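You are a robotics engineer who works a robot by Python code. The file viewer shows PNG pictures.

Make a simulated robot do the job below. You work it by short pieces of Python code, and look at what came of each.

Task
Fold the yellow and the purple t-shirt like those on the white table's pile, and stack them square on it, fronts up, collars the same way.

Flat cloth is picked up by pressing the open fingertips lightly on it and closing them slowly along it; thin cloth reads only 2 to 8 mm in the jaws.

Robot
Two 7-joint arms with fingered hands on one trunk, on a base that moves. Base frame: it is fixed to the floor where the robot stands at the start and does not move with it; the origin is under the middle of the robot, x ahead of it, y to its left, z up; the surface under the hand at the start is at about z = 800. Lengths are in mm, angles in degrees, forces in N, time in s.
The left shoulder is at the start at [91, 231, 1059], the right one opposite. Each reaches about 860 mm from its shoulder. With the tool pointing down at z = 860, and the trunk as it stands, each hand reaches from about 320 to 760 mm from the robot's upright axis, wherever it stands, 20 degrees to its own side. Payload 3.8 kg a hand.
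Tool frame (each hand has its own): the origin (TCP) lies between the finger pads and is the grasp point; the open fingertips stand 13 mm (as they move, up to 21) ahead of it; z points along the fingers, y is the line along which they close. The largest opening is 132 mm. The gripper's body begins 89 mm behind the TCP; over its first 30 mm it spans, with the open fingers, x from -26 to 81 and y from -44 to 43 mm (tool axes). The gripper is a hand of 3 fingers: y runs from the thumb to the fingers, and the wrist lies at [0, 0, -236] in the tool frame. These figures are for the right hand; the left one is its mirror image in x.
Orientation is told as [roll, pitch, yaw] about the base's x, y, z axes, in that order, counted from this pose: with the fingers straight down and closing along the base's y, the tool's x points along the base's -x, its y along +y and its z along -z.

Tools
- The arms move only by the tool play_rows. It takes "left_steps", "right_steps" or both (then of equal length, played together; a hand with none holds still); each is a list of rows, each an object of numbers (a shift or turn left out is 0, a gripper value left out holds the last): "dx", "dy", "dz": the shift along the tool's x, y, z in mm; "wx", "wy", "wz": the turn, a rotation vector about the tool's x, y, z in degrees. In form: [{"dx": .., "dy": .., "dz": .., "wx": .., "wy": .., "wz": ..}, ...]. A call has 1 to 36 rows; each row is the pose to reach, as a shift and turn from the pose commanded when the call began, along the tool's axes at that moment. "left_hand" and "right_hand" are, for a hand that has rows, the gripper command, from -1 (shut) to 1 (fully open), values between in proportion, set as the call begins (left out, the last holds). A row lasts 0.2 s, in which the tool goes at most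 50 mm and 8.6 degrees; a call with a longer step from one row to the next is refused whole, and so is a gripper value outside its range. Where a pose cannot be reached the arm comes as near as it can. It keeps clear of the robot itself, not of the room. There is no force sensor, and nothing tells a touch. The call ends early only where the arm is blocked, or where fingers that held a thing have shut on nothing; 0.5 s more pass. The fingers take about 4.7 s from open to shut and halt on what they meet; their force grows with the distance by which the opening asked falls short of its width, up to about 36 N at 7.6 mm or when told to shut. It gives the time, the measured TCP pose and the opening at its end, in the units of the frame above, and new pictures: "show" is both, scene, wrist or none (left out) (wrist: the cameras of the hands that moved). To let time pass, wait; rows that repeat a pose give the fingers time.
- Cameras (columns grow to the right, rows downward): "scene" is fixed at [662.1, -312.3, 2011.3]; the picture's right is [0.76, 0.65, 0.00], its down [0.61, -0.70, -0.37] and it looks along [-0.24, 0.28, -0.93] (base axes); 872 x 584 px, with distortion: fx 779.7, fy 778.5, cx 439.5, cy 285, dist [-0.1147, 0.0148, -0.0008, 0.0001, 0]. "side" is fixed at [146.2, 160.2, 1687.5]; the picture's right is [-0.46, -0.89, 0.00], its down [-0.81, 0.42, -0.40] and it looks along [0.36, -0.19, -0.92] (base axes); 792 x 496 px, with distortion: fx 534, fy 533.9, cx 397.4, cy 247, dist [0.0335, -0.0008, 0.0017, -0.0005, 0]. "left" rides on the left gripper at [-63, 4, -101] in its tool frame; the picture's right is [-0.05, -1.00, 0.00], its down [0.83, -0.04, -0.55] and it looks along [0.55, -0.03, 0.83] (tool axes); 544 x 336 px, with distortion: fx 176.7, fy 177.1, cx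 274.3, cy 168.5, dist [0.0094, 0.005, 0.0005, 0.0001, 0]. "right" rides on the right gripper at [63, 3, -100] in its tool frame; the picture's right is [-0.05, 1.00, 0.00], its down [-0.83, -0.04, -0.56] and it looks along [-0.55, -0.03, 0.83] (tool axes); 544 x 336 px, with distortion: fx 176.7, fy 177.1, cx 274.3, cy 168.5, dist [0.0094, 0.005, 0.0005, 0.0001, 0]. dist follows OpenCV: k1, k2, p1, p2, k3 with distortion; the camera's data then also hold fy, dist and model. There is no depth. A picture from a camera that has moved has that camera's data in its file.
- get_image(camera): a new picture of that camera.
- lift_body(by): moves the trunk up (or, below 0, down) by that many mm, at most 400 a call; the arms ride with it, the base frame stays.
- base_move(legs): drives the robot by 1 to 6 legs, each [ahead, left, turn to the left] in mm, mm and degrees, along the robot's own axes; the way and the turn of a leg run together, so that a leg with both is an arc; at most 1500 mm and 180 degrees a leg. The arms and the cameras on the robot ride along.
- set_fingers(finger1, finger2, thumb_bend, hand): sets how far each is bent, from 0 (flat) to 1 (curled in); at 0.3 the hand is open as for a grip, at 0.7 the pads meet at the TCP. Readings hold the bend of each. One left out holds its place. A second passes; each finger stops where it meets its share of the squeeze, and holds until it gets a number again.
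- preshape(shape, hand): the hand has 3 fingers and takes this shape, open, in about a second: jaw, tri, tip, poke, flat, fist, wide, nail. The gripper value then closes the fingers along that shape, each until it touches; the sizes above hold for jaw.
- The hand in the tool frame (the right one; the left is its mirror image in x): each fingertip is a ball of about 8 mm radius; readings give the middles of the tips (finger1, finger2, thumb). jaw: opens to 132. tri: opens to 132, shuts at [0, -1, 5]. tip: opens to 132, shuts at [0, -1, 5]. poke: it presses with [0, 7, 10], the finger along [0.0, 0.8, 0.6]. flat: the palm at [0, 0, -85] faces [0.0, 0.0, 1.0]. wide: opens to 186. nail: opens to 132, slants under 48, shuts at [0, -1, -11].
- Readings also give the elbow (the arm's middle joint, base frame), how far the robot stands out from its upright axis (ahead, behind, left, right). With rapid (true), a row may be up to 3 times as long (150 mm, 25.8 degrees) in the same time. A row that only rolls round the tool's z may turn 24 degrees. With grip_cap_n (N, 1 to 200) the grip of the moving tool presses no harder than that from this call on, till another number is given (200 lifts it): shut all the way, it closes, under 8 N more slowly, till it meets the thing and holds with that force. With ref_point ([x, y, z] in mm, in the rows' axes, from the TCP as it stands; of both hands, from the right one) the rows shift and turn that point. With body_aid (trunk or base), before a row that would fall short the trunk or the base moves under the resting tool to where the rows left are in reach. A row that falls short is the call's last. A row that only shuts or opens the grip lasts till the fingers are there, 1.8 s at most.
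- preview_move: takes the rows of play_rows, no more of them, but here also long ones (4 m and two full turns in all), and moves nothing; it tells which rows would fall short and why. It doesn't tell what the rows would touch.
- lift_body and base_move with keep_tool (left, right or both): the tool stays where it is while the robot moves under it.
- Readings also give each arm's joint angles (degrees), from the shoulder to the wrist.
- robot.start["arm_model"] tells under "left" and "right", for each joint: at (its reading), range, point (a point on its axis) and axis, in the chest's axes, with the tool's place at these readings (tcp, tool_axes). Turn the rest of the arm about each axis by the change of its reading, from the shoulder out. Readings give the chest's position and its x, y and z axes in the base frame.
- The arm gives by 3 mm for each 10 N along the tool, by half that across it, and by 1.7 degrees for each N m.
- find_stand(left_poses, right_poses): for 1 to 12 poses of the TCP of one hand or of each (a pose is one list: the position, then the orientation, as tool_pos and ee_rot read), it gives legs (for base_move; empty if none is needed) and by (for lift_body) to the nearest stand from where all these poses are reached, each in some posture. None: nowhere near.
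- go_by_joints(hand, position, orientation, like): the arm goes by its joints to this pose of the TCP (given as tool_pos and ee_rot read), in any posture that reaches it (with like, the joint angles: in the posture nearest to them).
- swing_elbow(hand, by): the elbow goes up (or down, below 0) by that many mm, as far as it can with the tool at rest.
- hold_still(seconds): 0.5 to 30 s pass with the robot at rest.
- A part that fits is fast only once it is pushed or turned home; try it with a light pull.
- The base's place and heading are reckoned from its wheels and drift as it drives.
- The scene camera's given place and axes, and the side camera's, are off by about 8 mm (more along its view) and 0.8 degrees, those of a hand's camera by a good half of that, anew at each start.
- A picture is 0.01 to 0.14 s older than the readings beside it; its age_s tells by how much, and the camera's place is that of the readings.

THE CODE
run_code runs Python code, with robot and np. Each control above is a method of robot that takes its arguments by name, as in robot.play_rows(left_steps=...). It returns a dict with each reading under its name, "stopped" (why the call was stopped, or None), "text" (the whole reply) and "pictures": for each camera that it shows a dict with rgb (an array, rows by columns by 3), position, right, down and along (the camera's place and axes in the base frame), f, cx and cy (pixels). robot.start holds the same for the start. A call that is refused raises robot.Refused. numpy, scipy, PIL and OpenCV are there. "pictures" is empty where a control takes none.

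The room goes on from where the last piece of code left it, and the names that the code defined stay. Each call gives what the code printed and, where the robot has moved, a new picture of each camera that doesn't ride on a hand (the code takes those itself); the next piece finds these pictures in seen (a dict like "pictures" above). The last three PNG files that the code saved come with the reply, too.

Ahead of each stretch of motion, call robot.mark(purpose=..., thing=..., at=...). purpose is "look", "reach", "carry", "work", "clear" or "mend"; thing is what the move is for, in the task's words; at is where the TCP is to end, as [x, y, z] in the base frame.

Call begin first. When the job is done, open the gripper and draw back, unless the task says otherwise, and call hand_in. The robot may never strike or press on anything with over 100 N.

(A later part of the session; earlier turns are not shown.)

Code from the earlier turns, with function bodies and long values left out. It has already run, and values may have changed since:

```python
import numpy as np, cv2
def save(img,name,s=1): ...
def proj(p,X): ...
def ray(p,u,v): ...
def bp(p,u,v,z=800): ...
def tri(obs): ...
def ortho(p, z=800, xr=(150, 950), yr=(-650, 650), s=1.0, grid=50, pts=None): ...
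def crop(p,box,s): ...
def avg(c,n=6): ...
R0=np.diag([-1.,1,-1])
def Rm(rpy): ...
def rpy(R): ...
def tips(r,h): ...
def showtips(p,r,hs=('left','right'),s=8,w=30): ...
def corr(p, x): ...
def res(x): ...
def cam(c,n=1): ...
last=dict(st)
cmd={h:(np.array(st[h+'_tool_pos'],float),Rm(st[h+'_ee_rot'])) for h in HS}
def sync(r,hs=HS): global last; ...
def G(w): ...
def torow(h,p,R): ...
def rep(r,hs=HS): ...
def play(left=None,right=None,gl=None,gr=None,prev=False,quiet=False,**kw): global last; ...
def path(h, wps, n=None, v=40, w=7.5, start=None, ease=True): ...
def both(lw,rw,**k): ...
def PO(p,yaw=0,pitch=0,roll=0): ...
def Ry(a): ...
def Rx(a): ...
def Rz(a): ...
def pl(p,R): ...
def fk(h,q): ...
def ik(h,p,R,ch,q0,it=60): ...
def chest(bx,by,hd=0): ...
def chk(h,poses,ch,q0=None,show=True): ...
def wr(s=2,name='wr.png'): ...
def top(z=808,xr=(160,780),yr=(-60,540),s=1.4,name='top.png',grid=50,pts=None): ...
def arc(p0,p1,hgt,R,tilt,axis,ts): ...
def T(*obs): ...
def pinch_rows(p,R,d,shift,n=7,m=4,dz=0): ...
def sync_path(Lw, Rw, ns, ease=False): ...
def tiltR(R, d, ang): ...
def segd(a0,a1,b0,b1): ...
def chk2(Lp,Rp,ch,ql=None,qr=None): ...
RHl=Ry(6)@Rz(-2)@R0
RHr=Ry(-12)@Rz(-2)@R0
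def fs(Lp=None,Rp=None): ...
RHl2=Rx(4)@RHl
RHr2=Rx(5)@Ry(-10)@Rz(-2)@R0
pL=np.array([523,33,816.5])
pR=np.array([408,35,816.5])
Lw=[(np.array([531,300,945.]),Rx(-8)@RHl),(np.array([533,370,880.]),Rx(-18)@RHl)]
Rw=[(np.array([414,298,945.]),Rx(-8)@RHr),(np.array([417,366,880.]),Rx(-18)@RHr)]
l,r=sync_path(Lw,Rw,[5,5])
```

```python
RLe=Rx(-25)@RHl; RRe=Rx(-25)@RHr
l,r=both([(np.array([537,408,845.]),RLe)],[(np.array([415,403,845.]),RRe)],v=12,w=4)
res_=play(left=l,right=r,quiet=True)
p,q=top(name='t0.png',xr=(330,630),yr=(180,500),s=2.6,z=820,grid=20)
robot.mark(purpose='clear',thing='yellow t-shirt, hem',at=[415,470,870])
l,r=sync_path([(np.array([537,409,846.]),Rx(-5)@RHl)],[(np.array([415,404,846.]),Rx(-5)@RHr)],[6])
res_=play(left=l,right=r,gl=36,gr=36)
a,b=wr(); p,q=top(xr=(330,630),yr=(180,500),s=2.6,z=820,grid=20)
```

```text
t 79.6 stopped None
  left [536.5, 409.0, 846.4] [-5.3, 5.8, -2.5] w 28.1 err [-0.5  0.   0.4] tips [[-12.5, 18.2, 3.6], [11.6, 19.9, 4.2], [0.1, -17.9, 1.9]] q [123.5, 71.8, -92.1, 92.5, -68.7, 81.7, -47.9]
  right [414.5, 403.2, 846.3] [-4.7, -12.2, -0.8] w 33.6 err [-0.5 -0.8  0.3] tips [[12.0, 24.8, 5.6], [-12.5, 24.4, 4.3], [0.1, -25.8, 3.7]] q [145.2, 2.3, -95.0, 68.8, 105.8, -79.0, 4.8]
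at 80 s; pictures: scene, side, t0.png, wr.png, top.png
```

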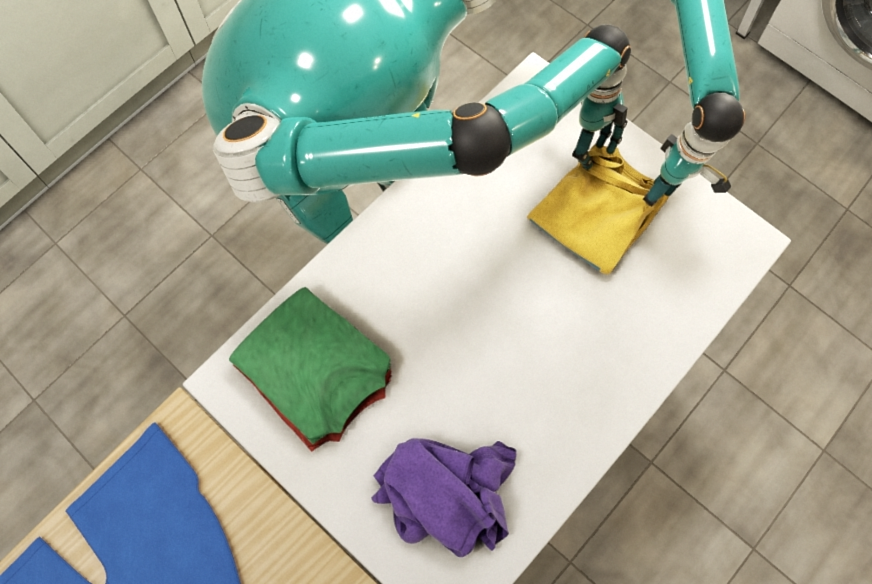

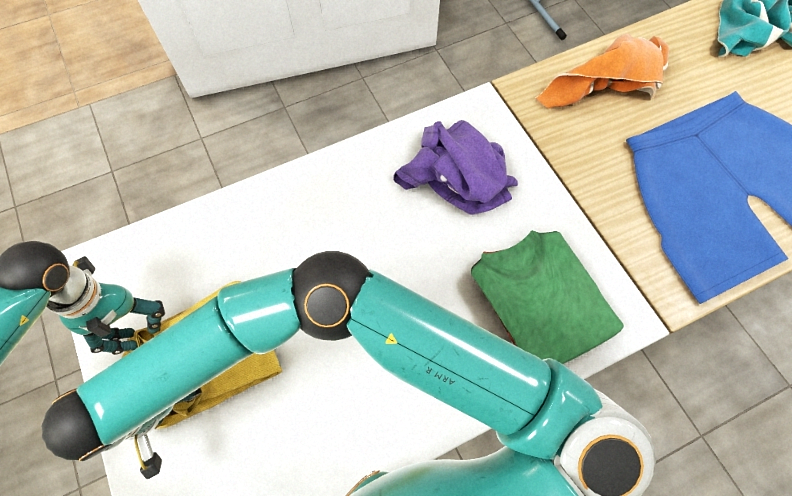

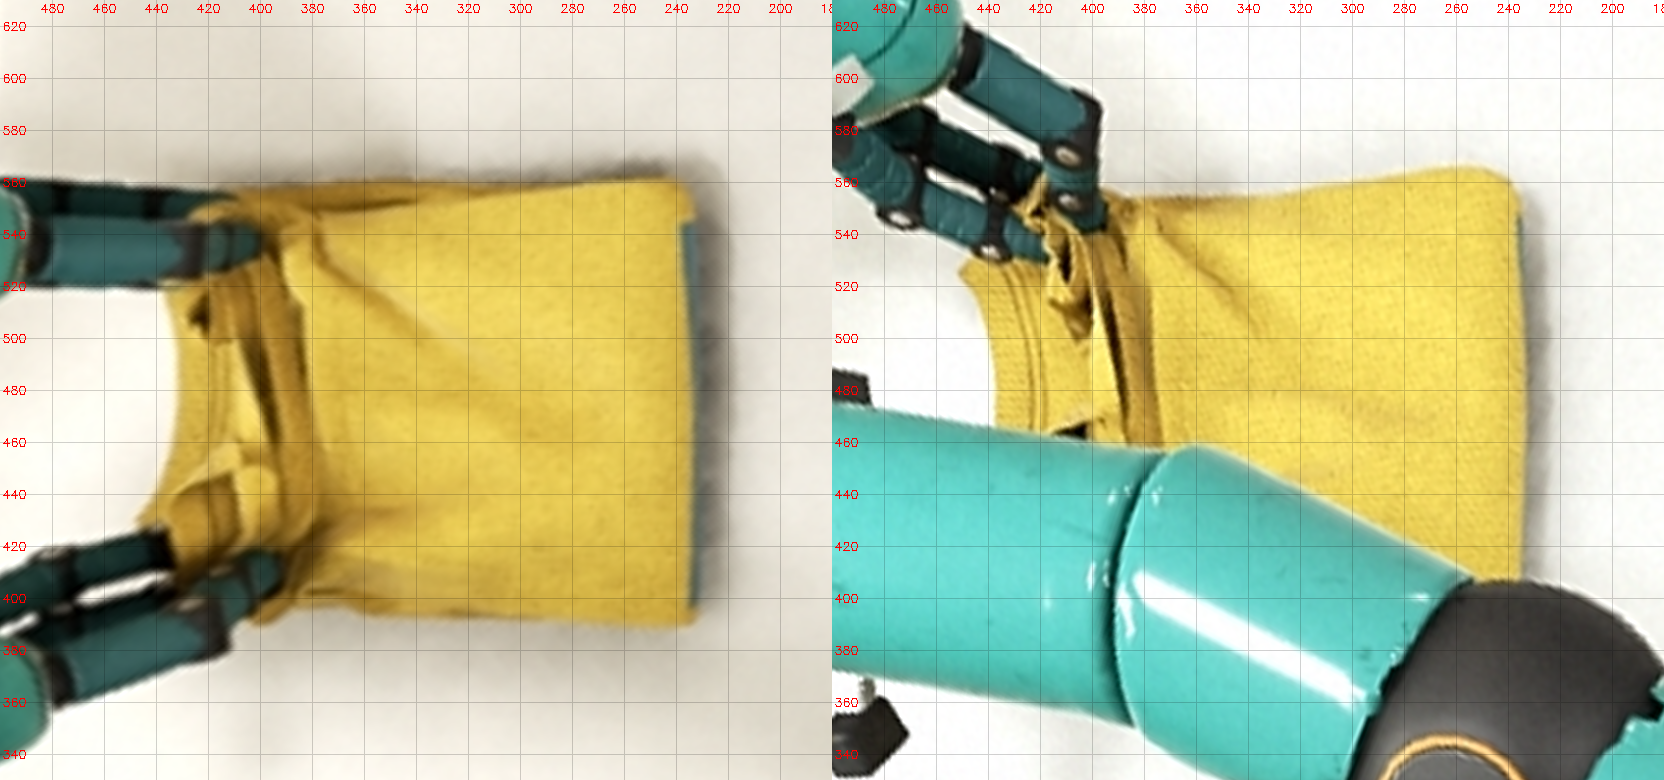

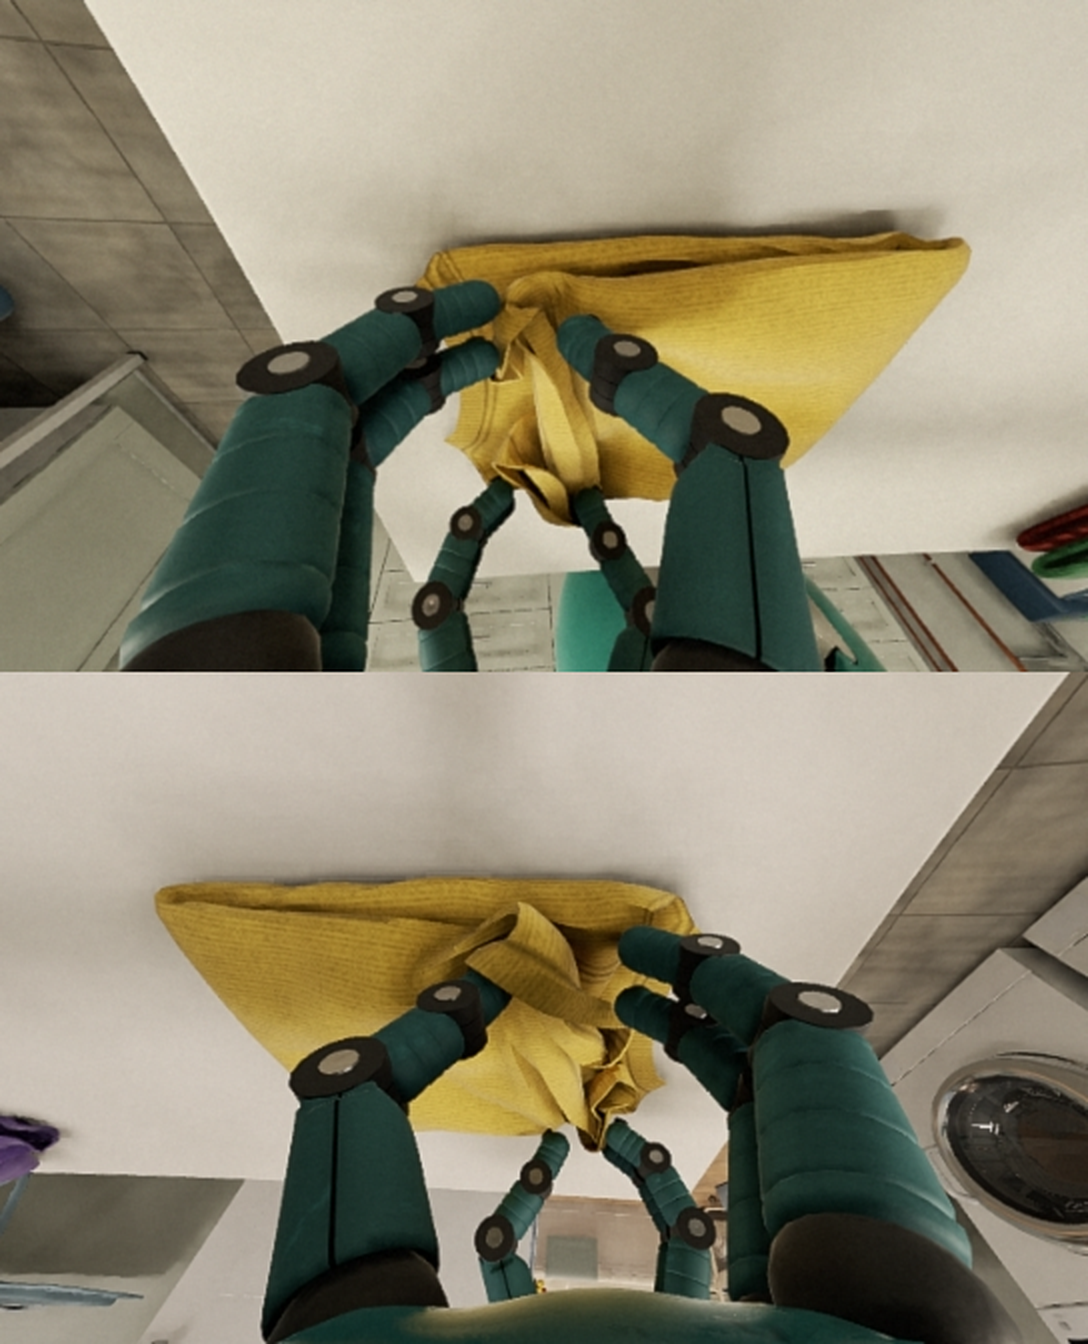

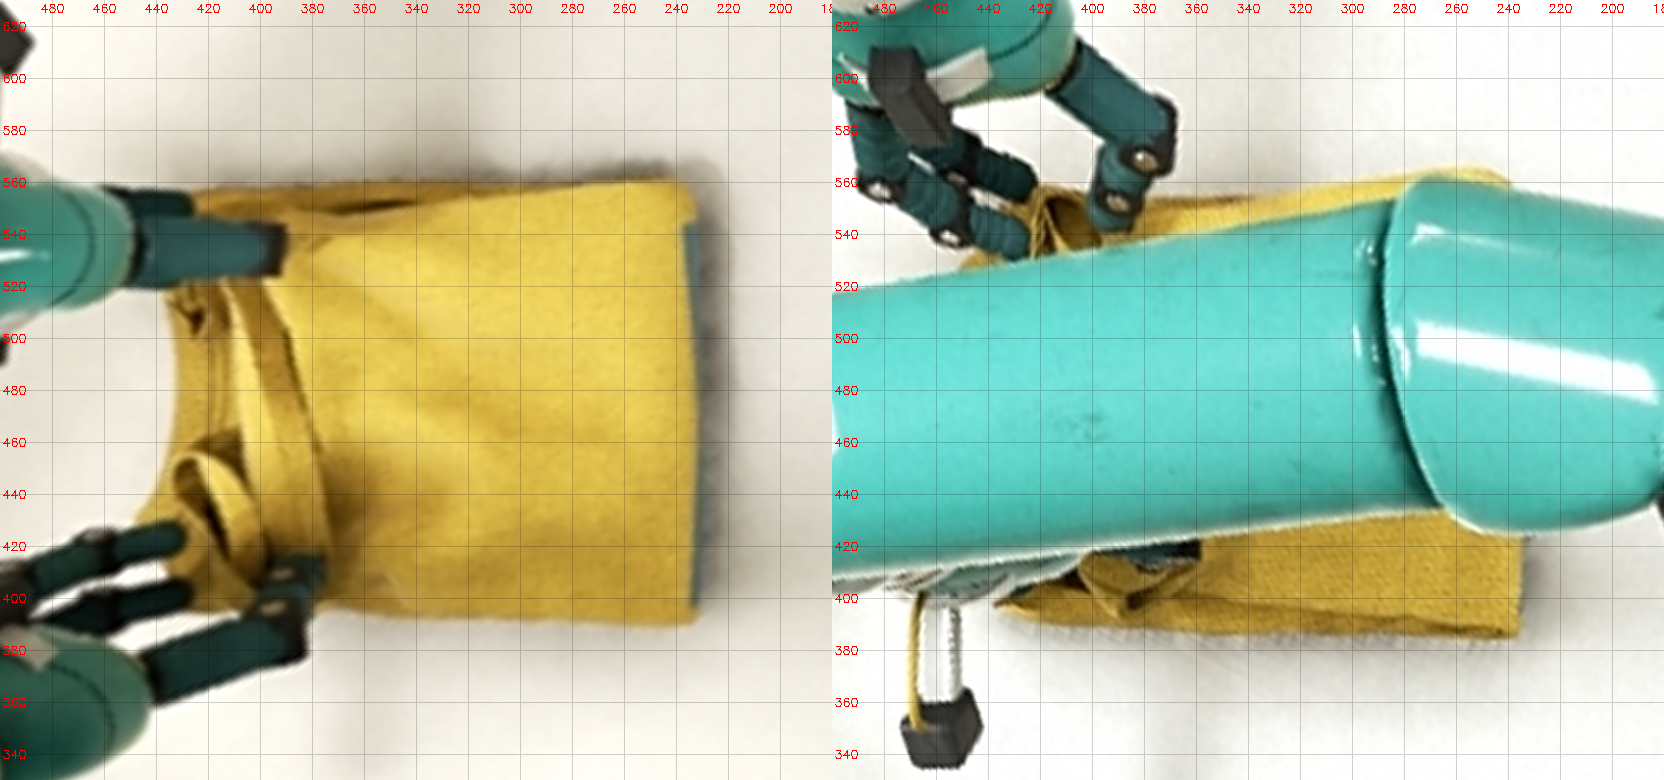

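```python
RLs=Rx(14)@RHl; RRs=Rx(14)@RHr
Lw=[(np.array([535,412,844.]),RLs),(np.array([535,472,840.]),RLs),(np.array([535,480,885.]),RLs)]
Rw=[(np.array([417,404,844.]),RRs),(np.array([417,472,840.]),RRs),(np.array([417,480,885.]),RRs)]
l,r=sync_path(Lw,Rw,[4,6,3])
res_=play(left=l,right=r)
a,b=wr(); p,q=top(xr=(330,630),yr=(180,500),s=2.6,z=820,grid=20)
```

```text
t 83.1 stopped None
  left [534.1, 480.4, 885.4] [14.0, 6.3, -0.5] w 36.5 err [-0.9  0.4  0.4] tips [[-11.7, 26.8, 4.9], [11.4, 26.7, 5.3], [0.2, -26.7, 3.7]] q [131.1, 71.6, -97.6, 92.2, -77.7, 95.9, -46.0]
  right [416.2, 479.2, 885.4] [14.7, -11.2, -4.8] w 35.4 err [-0.8 -0.8  0.4] tips [[11.9, 25.3, 5.1], [-12.0, 25.3, 5.8], [0.1, -26.6, 3.5]] q [144.5, 3.6, -88.7, 67.7, 101.6, -66.6, 8.3]
at 83 s; pictures: scene, side, wr.png, top.png
```

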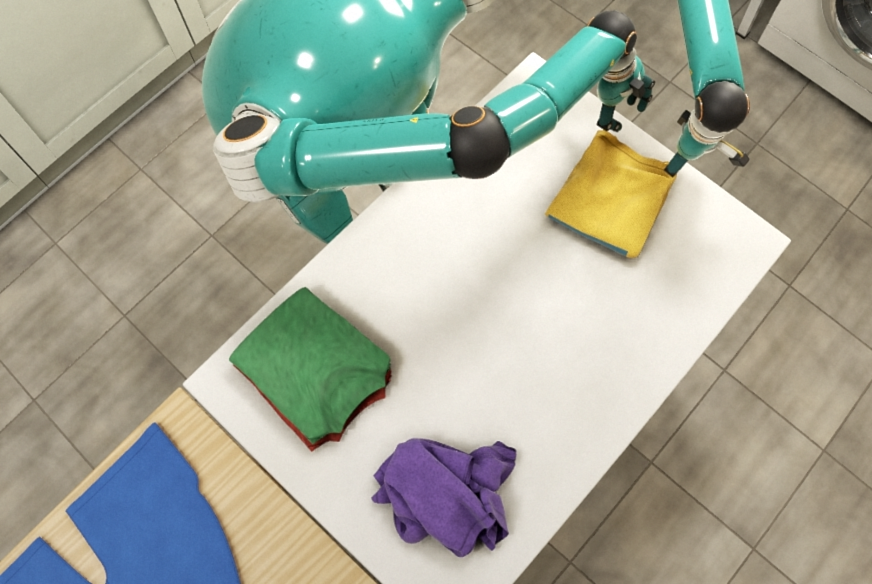

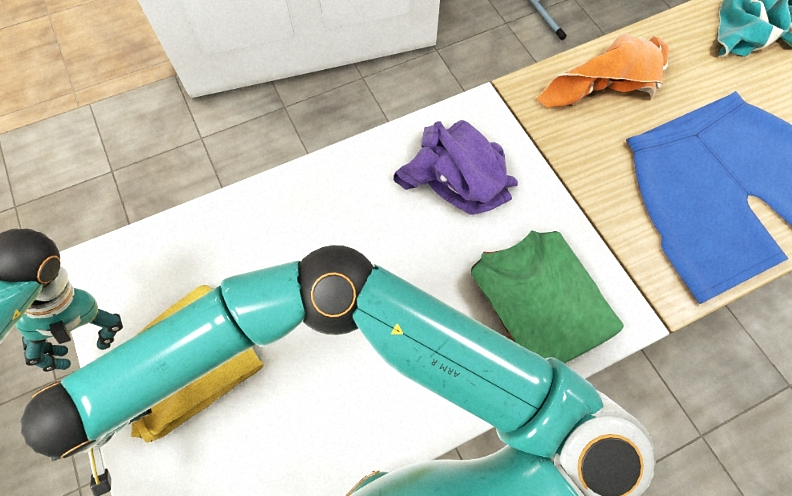

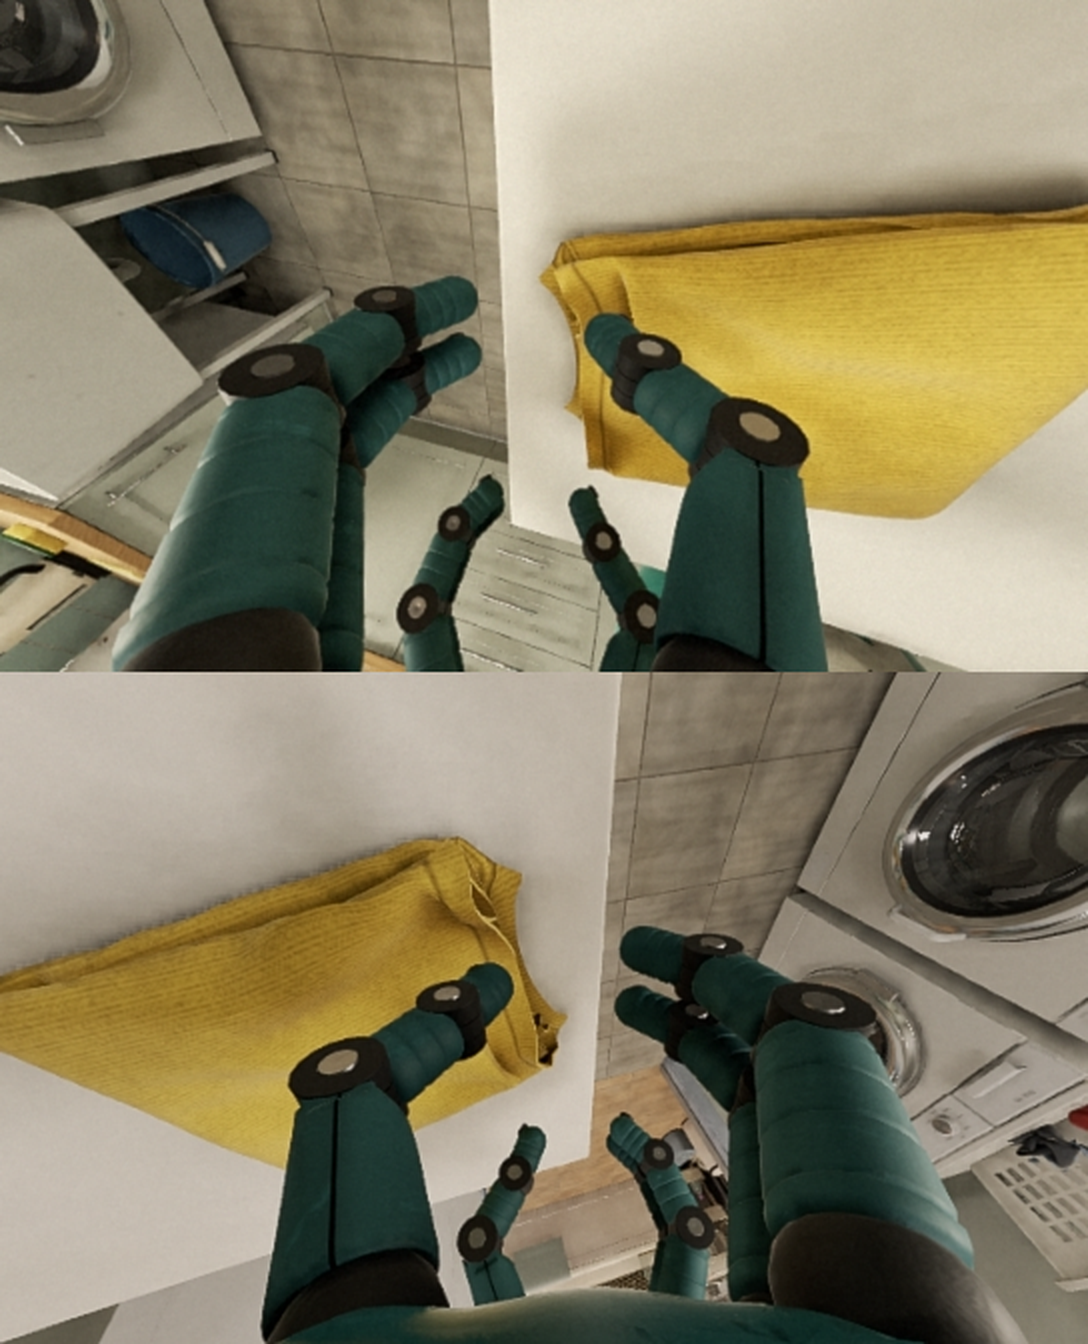

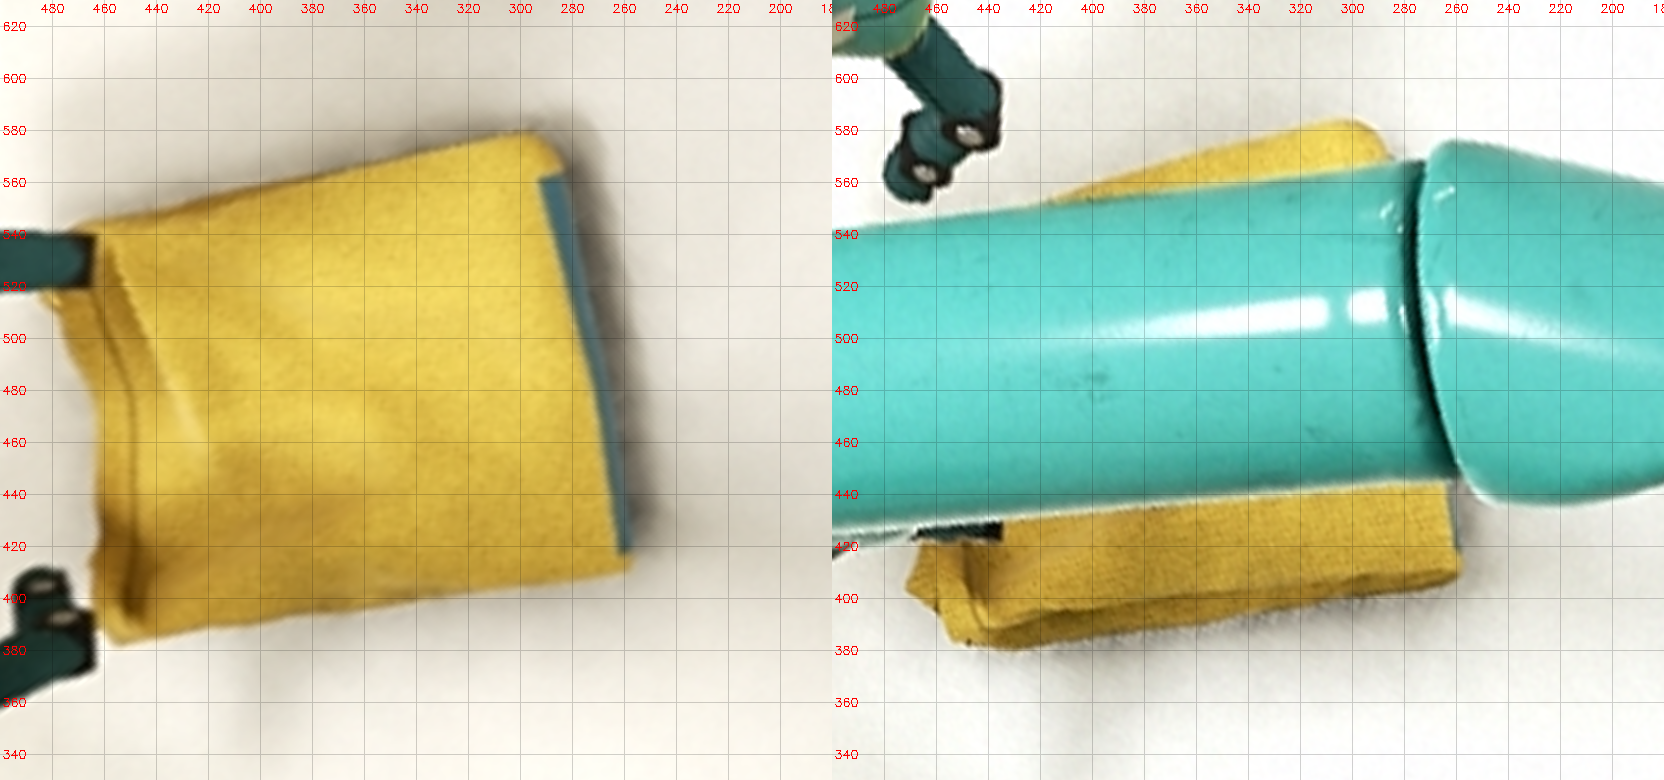

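```python
robot.mark(purpose='reach',thing='folded yellow t-shirt, fold edge',at=[433,278,822])
u=np.array([-.175,.985,0]); v=np.array([.985,.175,0])
RPl=Rz(10)@Rx(12)@Ry(6)@R0; RPr=Rz(10)@Rx(12)@Ry(-11)@R0
eL=np.array([551,281,0.]); eR=np.array([437,261,0.])
pL=eL+u*17+[0,0,821]; pR=eR+u*17+[0,0,821]
Lw=[(pL+u*60+[0,0,66],RPl),(pL+[0,0,36],RPl)]; Rw=[(pR+u*60+[0,0,66],RPr),(pR+[0,0,36],RPr)]
l,r=sync_path(Lw,Rw,[5,4])
_=play(left=l,right=r,prev=True)
res_=play(left=l,right=r)
a,b=wr()
save(np.hstack([ortho(a,z=820,xr=(460,640),yr=(200,380),s=4,grid=20,pts=tips(last,'left')),ortho(b,z=820,xr=(350,530),yr=(180,360),s=4,grid=20,pts=tips(last,'right'))]),'a.png')
```

```text
every row is in reach
left fingertips at the last pose, as now bent (base frame): [[553.0, 326.0, 857.0], [530.0, 321.0, 859.0], [551.0, 273.0, 848.0]]
right fingertips at the last pose, as now bent (base frame): [[418.0, 302.0, 855.0], [441.0, 305.0, 859.0], [438.0, 252.0, 848.0]]
t 85.6 stopped None
  left [547.3, 297.8, 857.2] [12.2, 6.0, 11.2] w 36.5 err [-0.7  0.1  0.2] tips [[-11.7, 26.8, 4.9], [11.4, 26.7, 5.3], [0.2, -26.7, 3.7]] q [130.2, 45.8, -95.3, 78.1, -71.0, 93.3, -22.4]
  right [433.4, 277.2, 856.7] [12.2, -10.7, 7.5] w 35.4 err [-0.6 -0.5 -0.3] tips [[11.9, 25.3, 5.1], [-12.0, 25.3, 5.8], [0.1, -26.6, 3.5]] q [137.2, 38.8, -93.1, 108.8, 95.1, -60.7, 0.8]
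at 86 s; pictures: scene, side, wr.png, a.png
```

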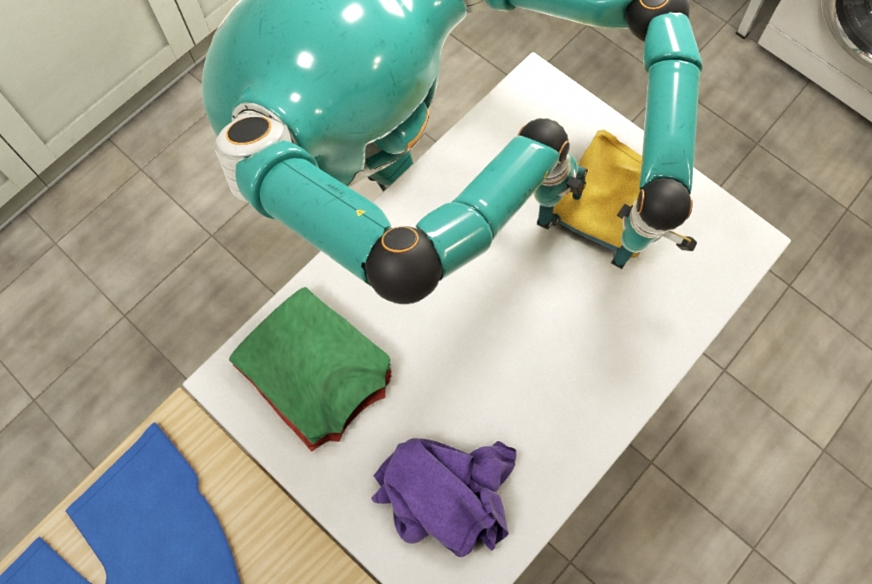

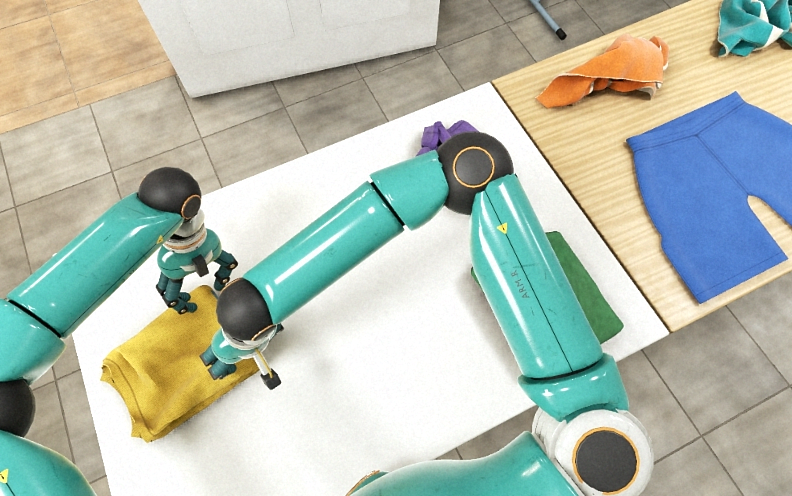

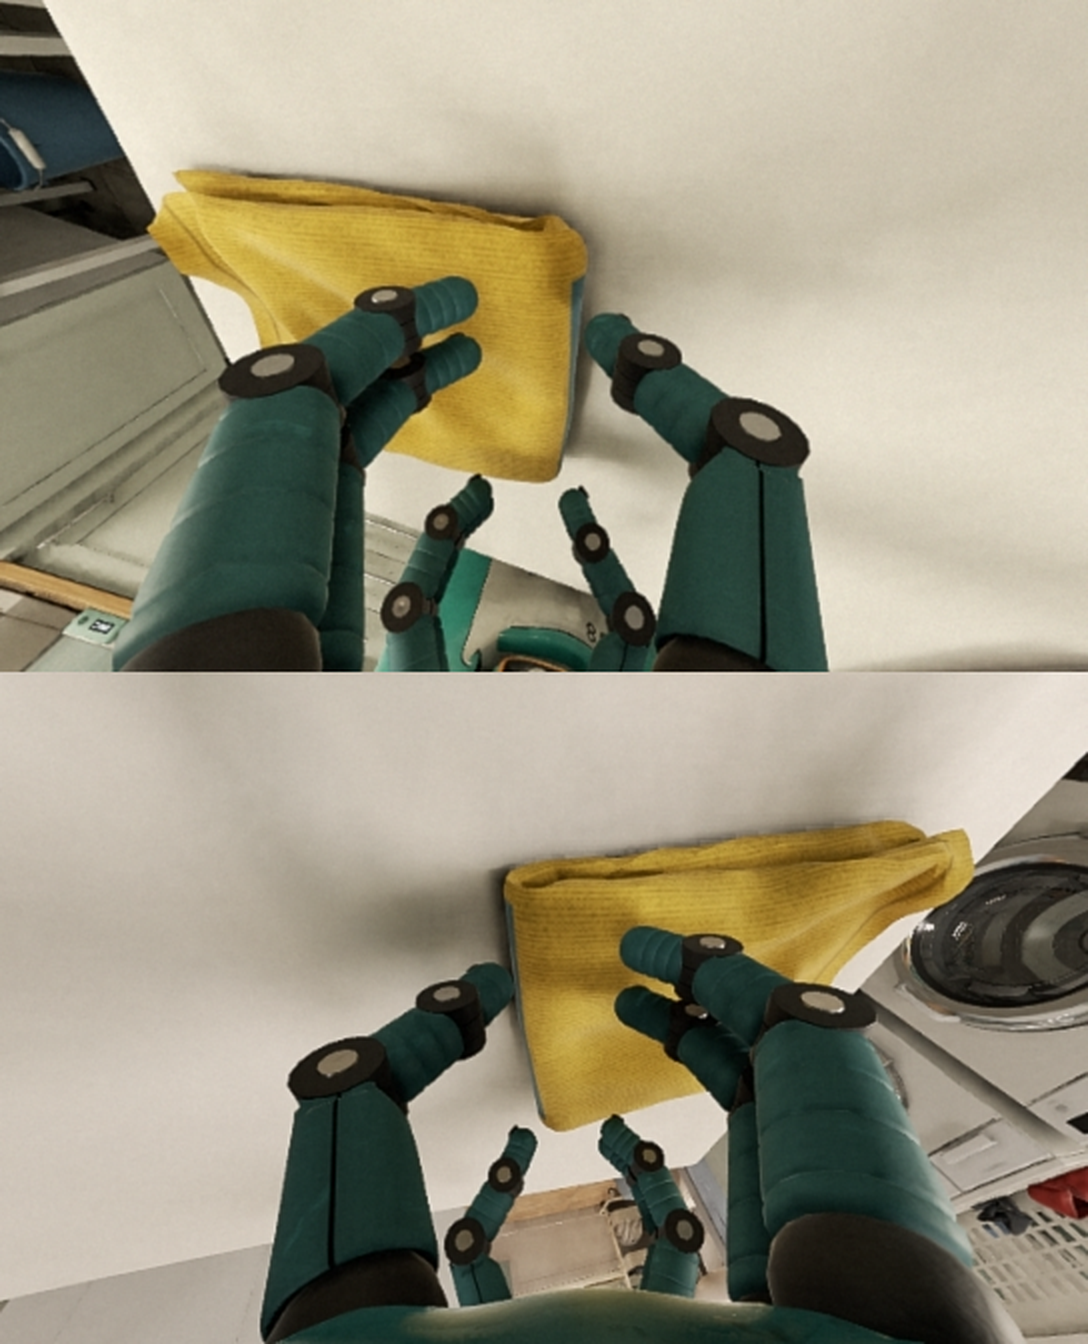

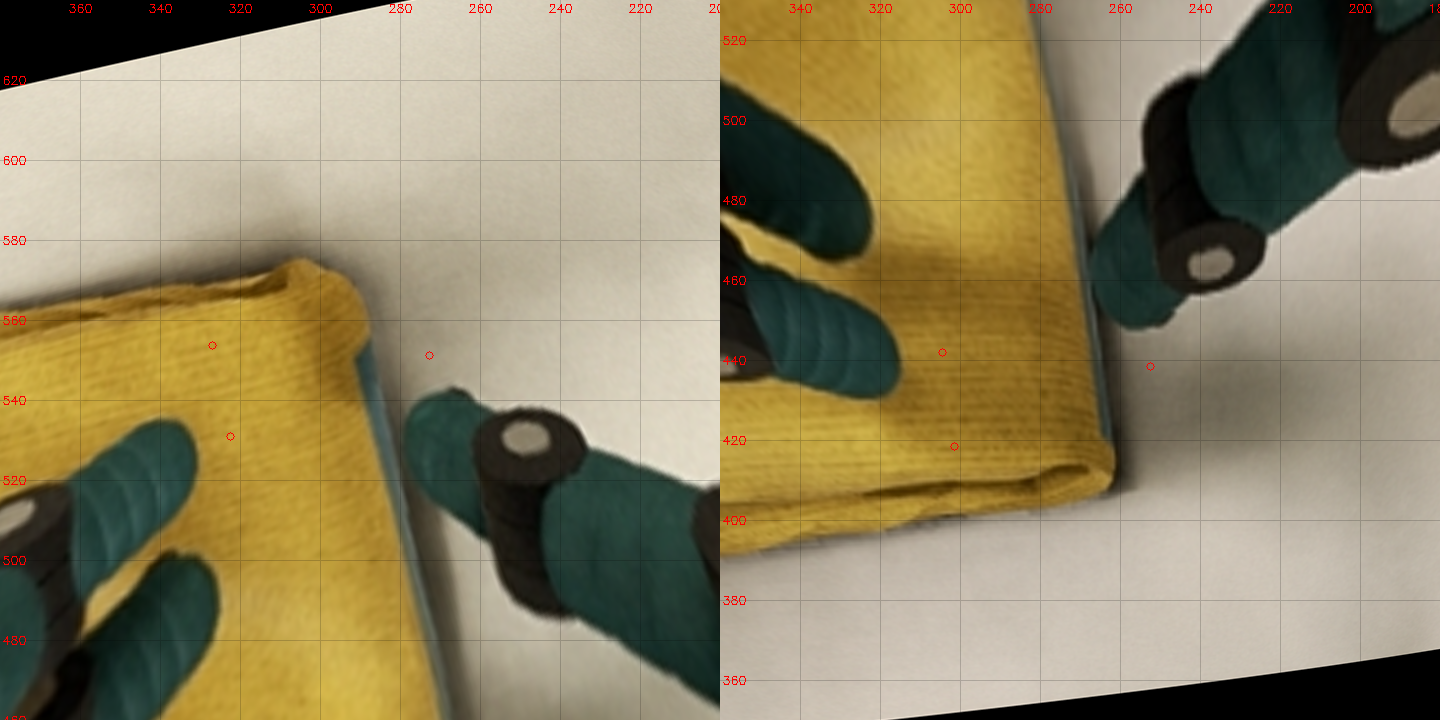

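```python
pL=pL+u*4; pR=pR+u*1
l,r=both([(pL,RPl)],[(pR,RPr)],v=10)
res_=play(left=l,right=r)
robot.mark(purpose='carry',thing='folded yellow t-shirt',at=[205,-257,868])
res_=play(left=pinch_rows(pL,RPl,u,13,n=8,dz=-3),right=pinch_rows(pR,RPr,u,13,n=8,dz=-3),gl=0,gr=0)
a,b=wr()
```

```text
t 86.9 stopped None
  left [547.1, 301.1, 822.8] [12.2, 5.9, 11.2] w 36.5 err [-0.2 -0.6  1.8] tips [[-11.7, 26.8, 4.9], [11.4, 26.7, 5.3], [0.2, -26.7, 3.7]] q [127.4, 45.6, -96.1, 79.2, -73.1, 90.3, -21.8]
  right [433.4, 278.2, 822.2] [12.3, -10.7, 7.5] w 35.7 err [-0.4 -0.5  1.2] tips [[11.9, 25.3, 5.1], [-12.0, 25.3, 5.8], [0.1, -26.6, 3.5]] q [135.4, 37.1, -96.3, 108.9, 91.0, -57.5, 3.0]
t 89.1 stopped None
  left [544.1, 314.5, 821.4] [12.3, 5.8, 11.2] w 9.9 err [-0.9  0.   3.4] tips [[-12.2, 14.4, 5.4], [12.1, 12.2, 6.5], [-0.3, -15.1, 4.7]] q [127.8, 47.6, -97.6, 81.1, -72.9, 89.2, -22.2]
  right [430.8, 292.4, 821.2] [12.6, -10.8, 7.5] w 4.9 err [-0.8  0.9  3.2] tips [[12.3, 11.3, 5.3], [-12.5, 7.2, 5.6], [-0.9, -12.5, 3.9]] q [135.1, 34.8, -95.8, 107.2, 90.8, -57.5, 3.8]
at 89 s; pictures: scene, side, wr.png
```

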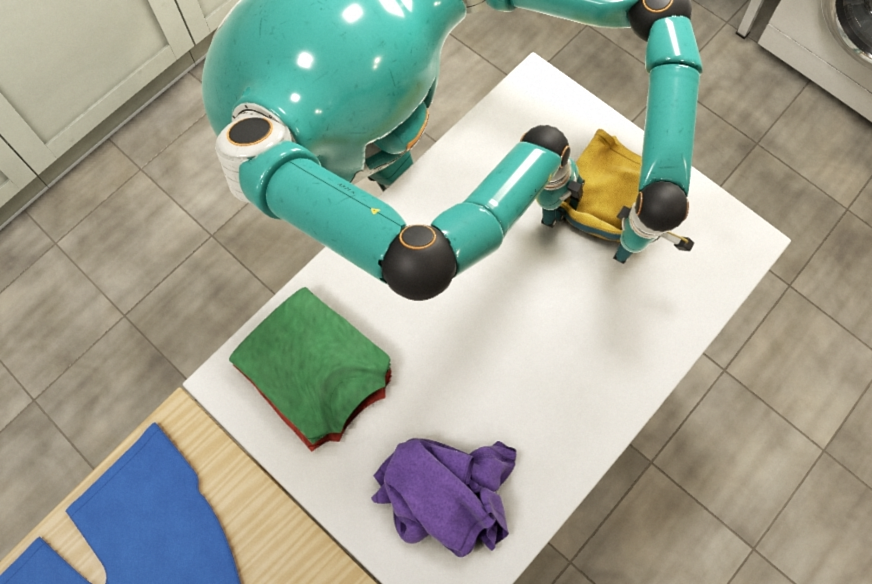

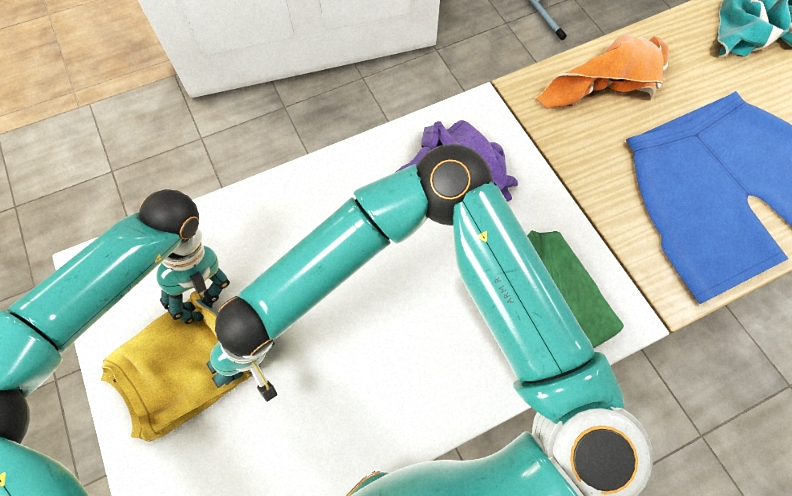

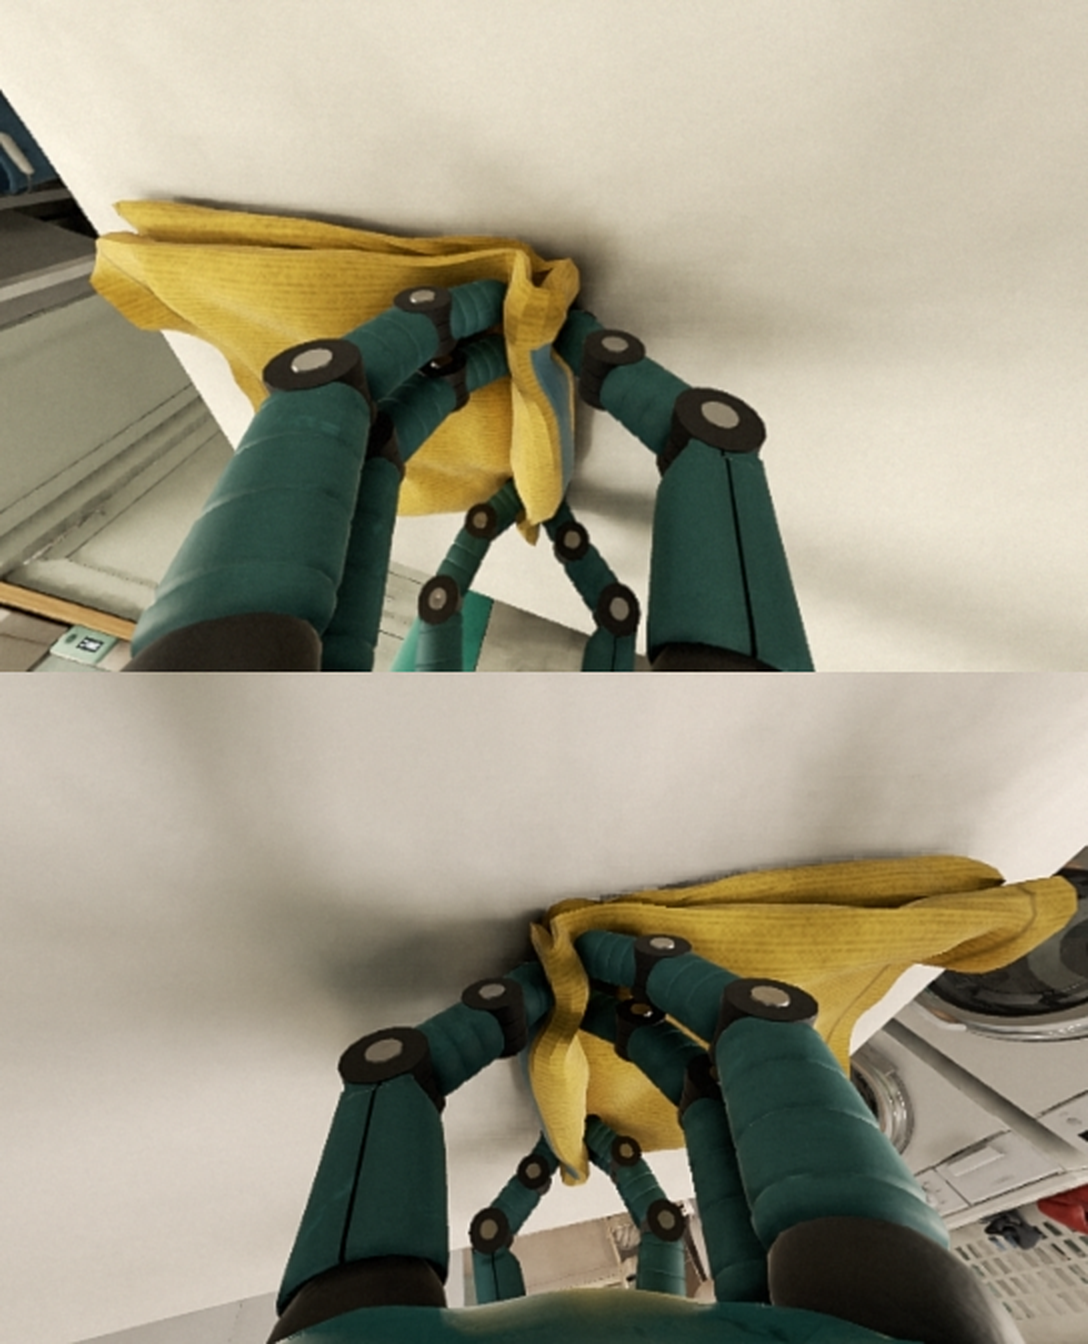

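```python
c0=(cmd['left'][0]+cmd['right'][0])/2; half=np.linalg.norm((cmd['left'][0]-cmd['right'][0])[:2])/2; print(c0,half)
def pair(c,yaw,lean,half,out=(6,-11)):
    # yaw: direction of the line from right hand to left hand; lean>0: wrists toward the thumb side
    d=Rz(yaw)@np.array([half,0,0]); c=np.array(c,float)
    return (c+d,Rz(yaw)@Rx(lean)@Ry(out[0])@R0),(c-d,Rz(yaw)@Rx(lean)@Ry(out[1])@R0)
W=[pair(c0+u*45+[0,0,95],11,5,half+1),pair(c0+u*85+[0,0,200],11,0,half+1.5),pair([480,330,1070],35,-3,half+1.5,(8,-10)),pair([520,200,1085],89,-12,half+1.5,(9,-9))]
l,r=sync_path([w[0] for w in W],[w[1] for w in W],[6,6,6,11])
_=play(left=l,right=r,prev=True)
ch=chest(-280,-199)
W2=[pair([240,-199,1085],89,-12,half,(9,-9)),pair([390,-199,1050],89,-25,half,(9,-9)),pair([290,-199,970],89,-40,half,(9,-9)),pair([213,-199,862],89,-50,half,(9,-9)),pair([170,-199,870],89,-45,half,(9,-9))]
chk2([w[0] for w in W2],[w[1] for w in W2],ch)
print(fs([w[0] for w in W2[1:]],[w[1] for w in W2[1:]]))
```

```text
[488.3 303.  818. ] 57.886759388481906
every row is in reach
left fingertips at the last pose, as now bent (base frame): [[510.0, 271.0, 1077.0], [510.0, 247.0, 1080.0], [529.0, 259.0, 1085.0]]
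right fingertips at the last pose, as now bent (base frame): [[509.0, 129.0, 1077.0], [512.0, 153.0, 1080.0], [529.0, 140.0, 1085.0]]
   [ 241. -141. 1085.] [ 239. -257. 1085.] e 0 0 d 144 [156.  60. -92.  91. -60.  85.  62.] [ 147.   59.  -78.   92.  113.  -92. -112.]
   [ 391. -141. 1050.] [ 389. -257. 1050.] e 0 0 d 144 [147.  51. -94.  72. -74.  73.  49.] [ 140.   51.  -82.   73.   97.  -80. -127.]
   [ 291. -141.  970.] [ 289. -257.  970.] e 0 0 d 144 [ 150.   64. -104.  119. -106.   60.   91.] [138.  64. -88. 120.  71. -71. -90.]
   [ 214. -141.  862.] [ 212. -257.  862.] e 0 0 d 144 [ 138.   56. -111.  142. -144.   76.  127.] [127.  57. -98. 142.  37. -85. -59.]
   [ 171. -141.  870.] [ 169. -257.  870.] e 44 15 d 144 [ 168.   29. -145.  142. -139.   40.  161.] [ 168.   28. -145.  142.   43.  -42.  -17.]
legs: [[-225.0, -600.0, 0.0], [0.0, 0.0, 15.0]] by: 0.0
at 92 s; pictures: scene, side
```

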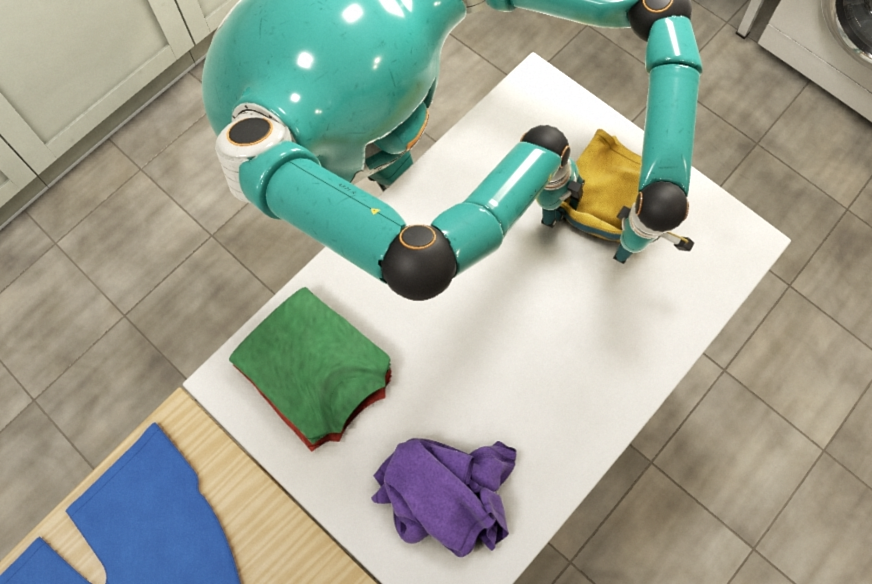

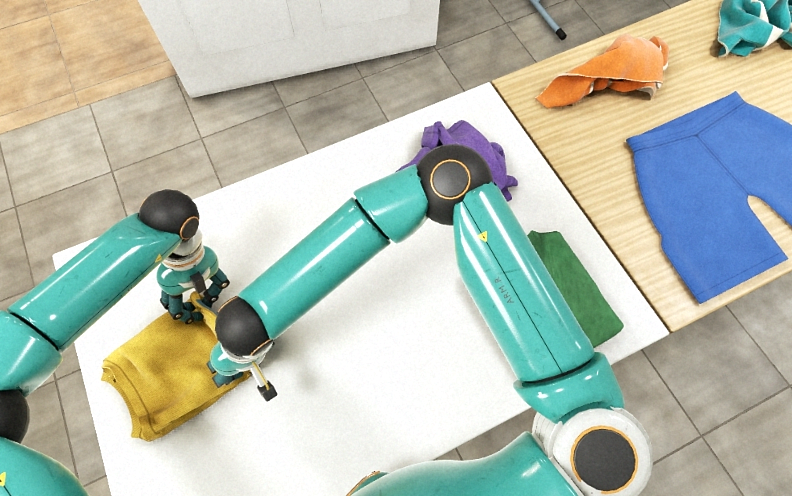

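```python
res_=play(left=l,right=r)
a,b=wr()
p,q=cam('scene',3),cam('side',3)
c=proj(p,[520,200,980]).astype(int); d=proj(q,[520,200,980]).astype(int)
save(np.hstack([crop(p,(c[0]-90,c[1]-90,c[0]+90,c[1]+90),4.5),crop(q,(d[0]-90,d[1]-90,d[0]+90,d[1]+90),4.5)]),'a.png')
```

```text
t 101.3 stopped None
  left [520.2, 259.5, 1085.1] [-12.2, 8.9, 87.2] w 9.0 err [-0.8  0.1  0.1] tips [[-11.6, 11.0, 4.2], [12.1, 9.6, 4.8], [0.4, -9.1, 1.6]] q [153.3, 61.5, -88.9, 91.1, -62.0, 86.8, 61.2]
  right [518.2, 140.3, 1085.3] [-12.5, -8.8, 91.0] w 5.2 err [-0.8 -0.3  0.3] tips [[12.2, 8.7, 3.3], [-12.0, 7.4, 5.2], [0.0, -10.2, 1.7]] q [141.7, 55.4, -69.8, 89.6, 107.8, -96.6, -110.0]
at 102 s; pictures: scene, side, wr.png, a.png
```

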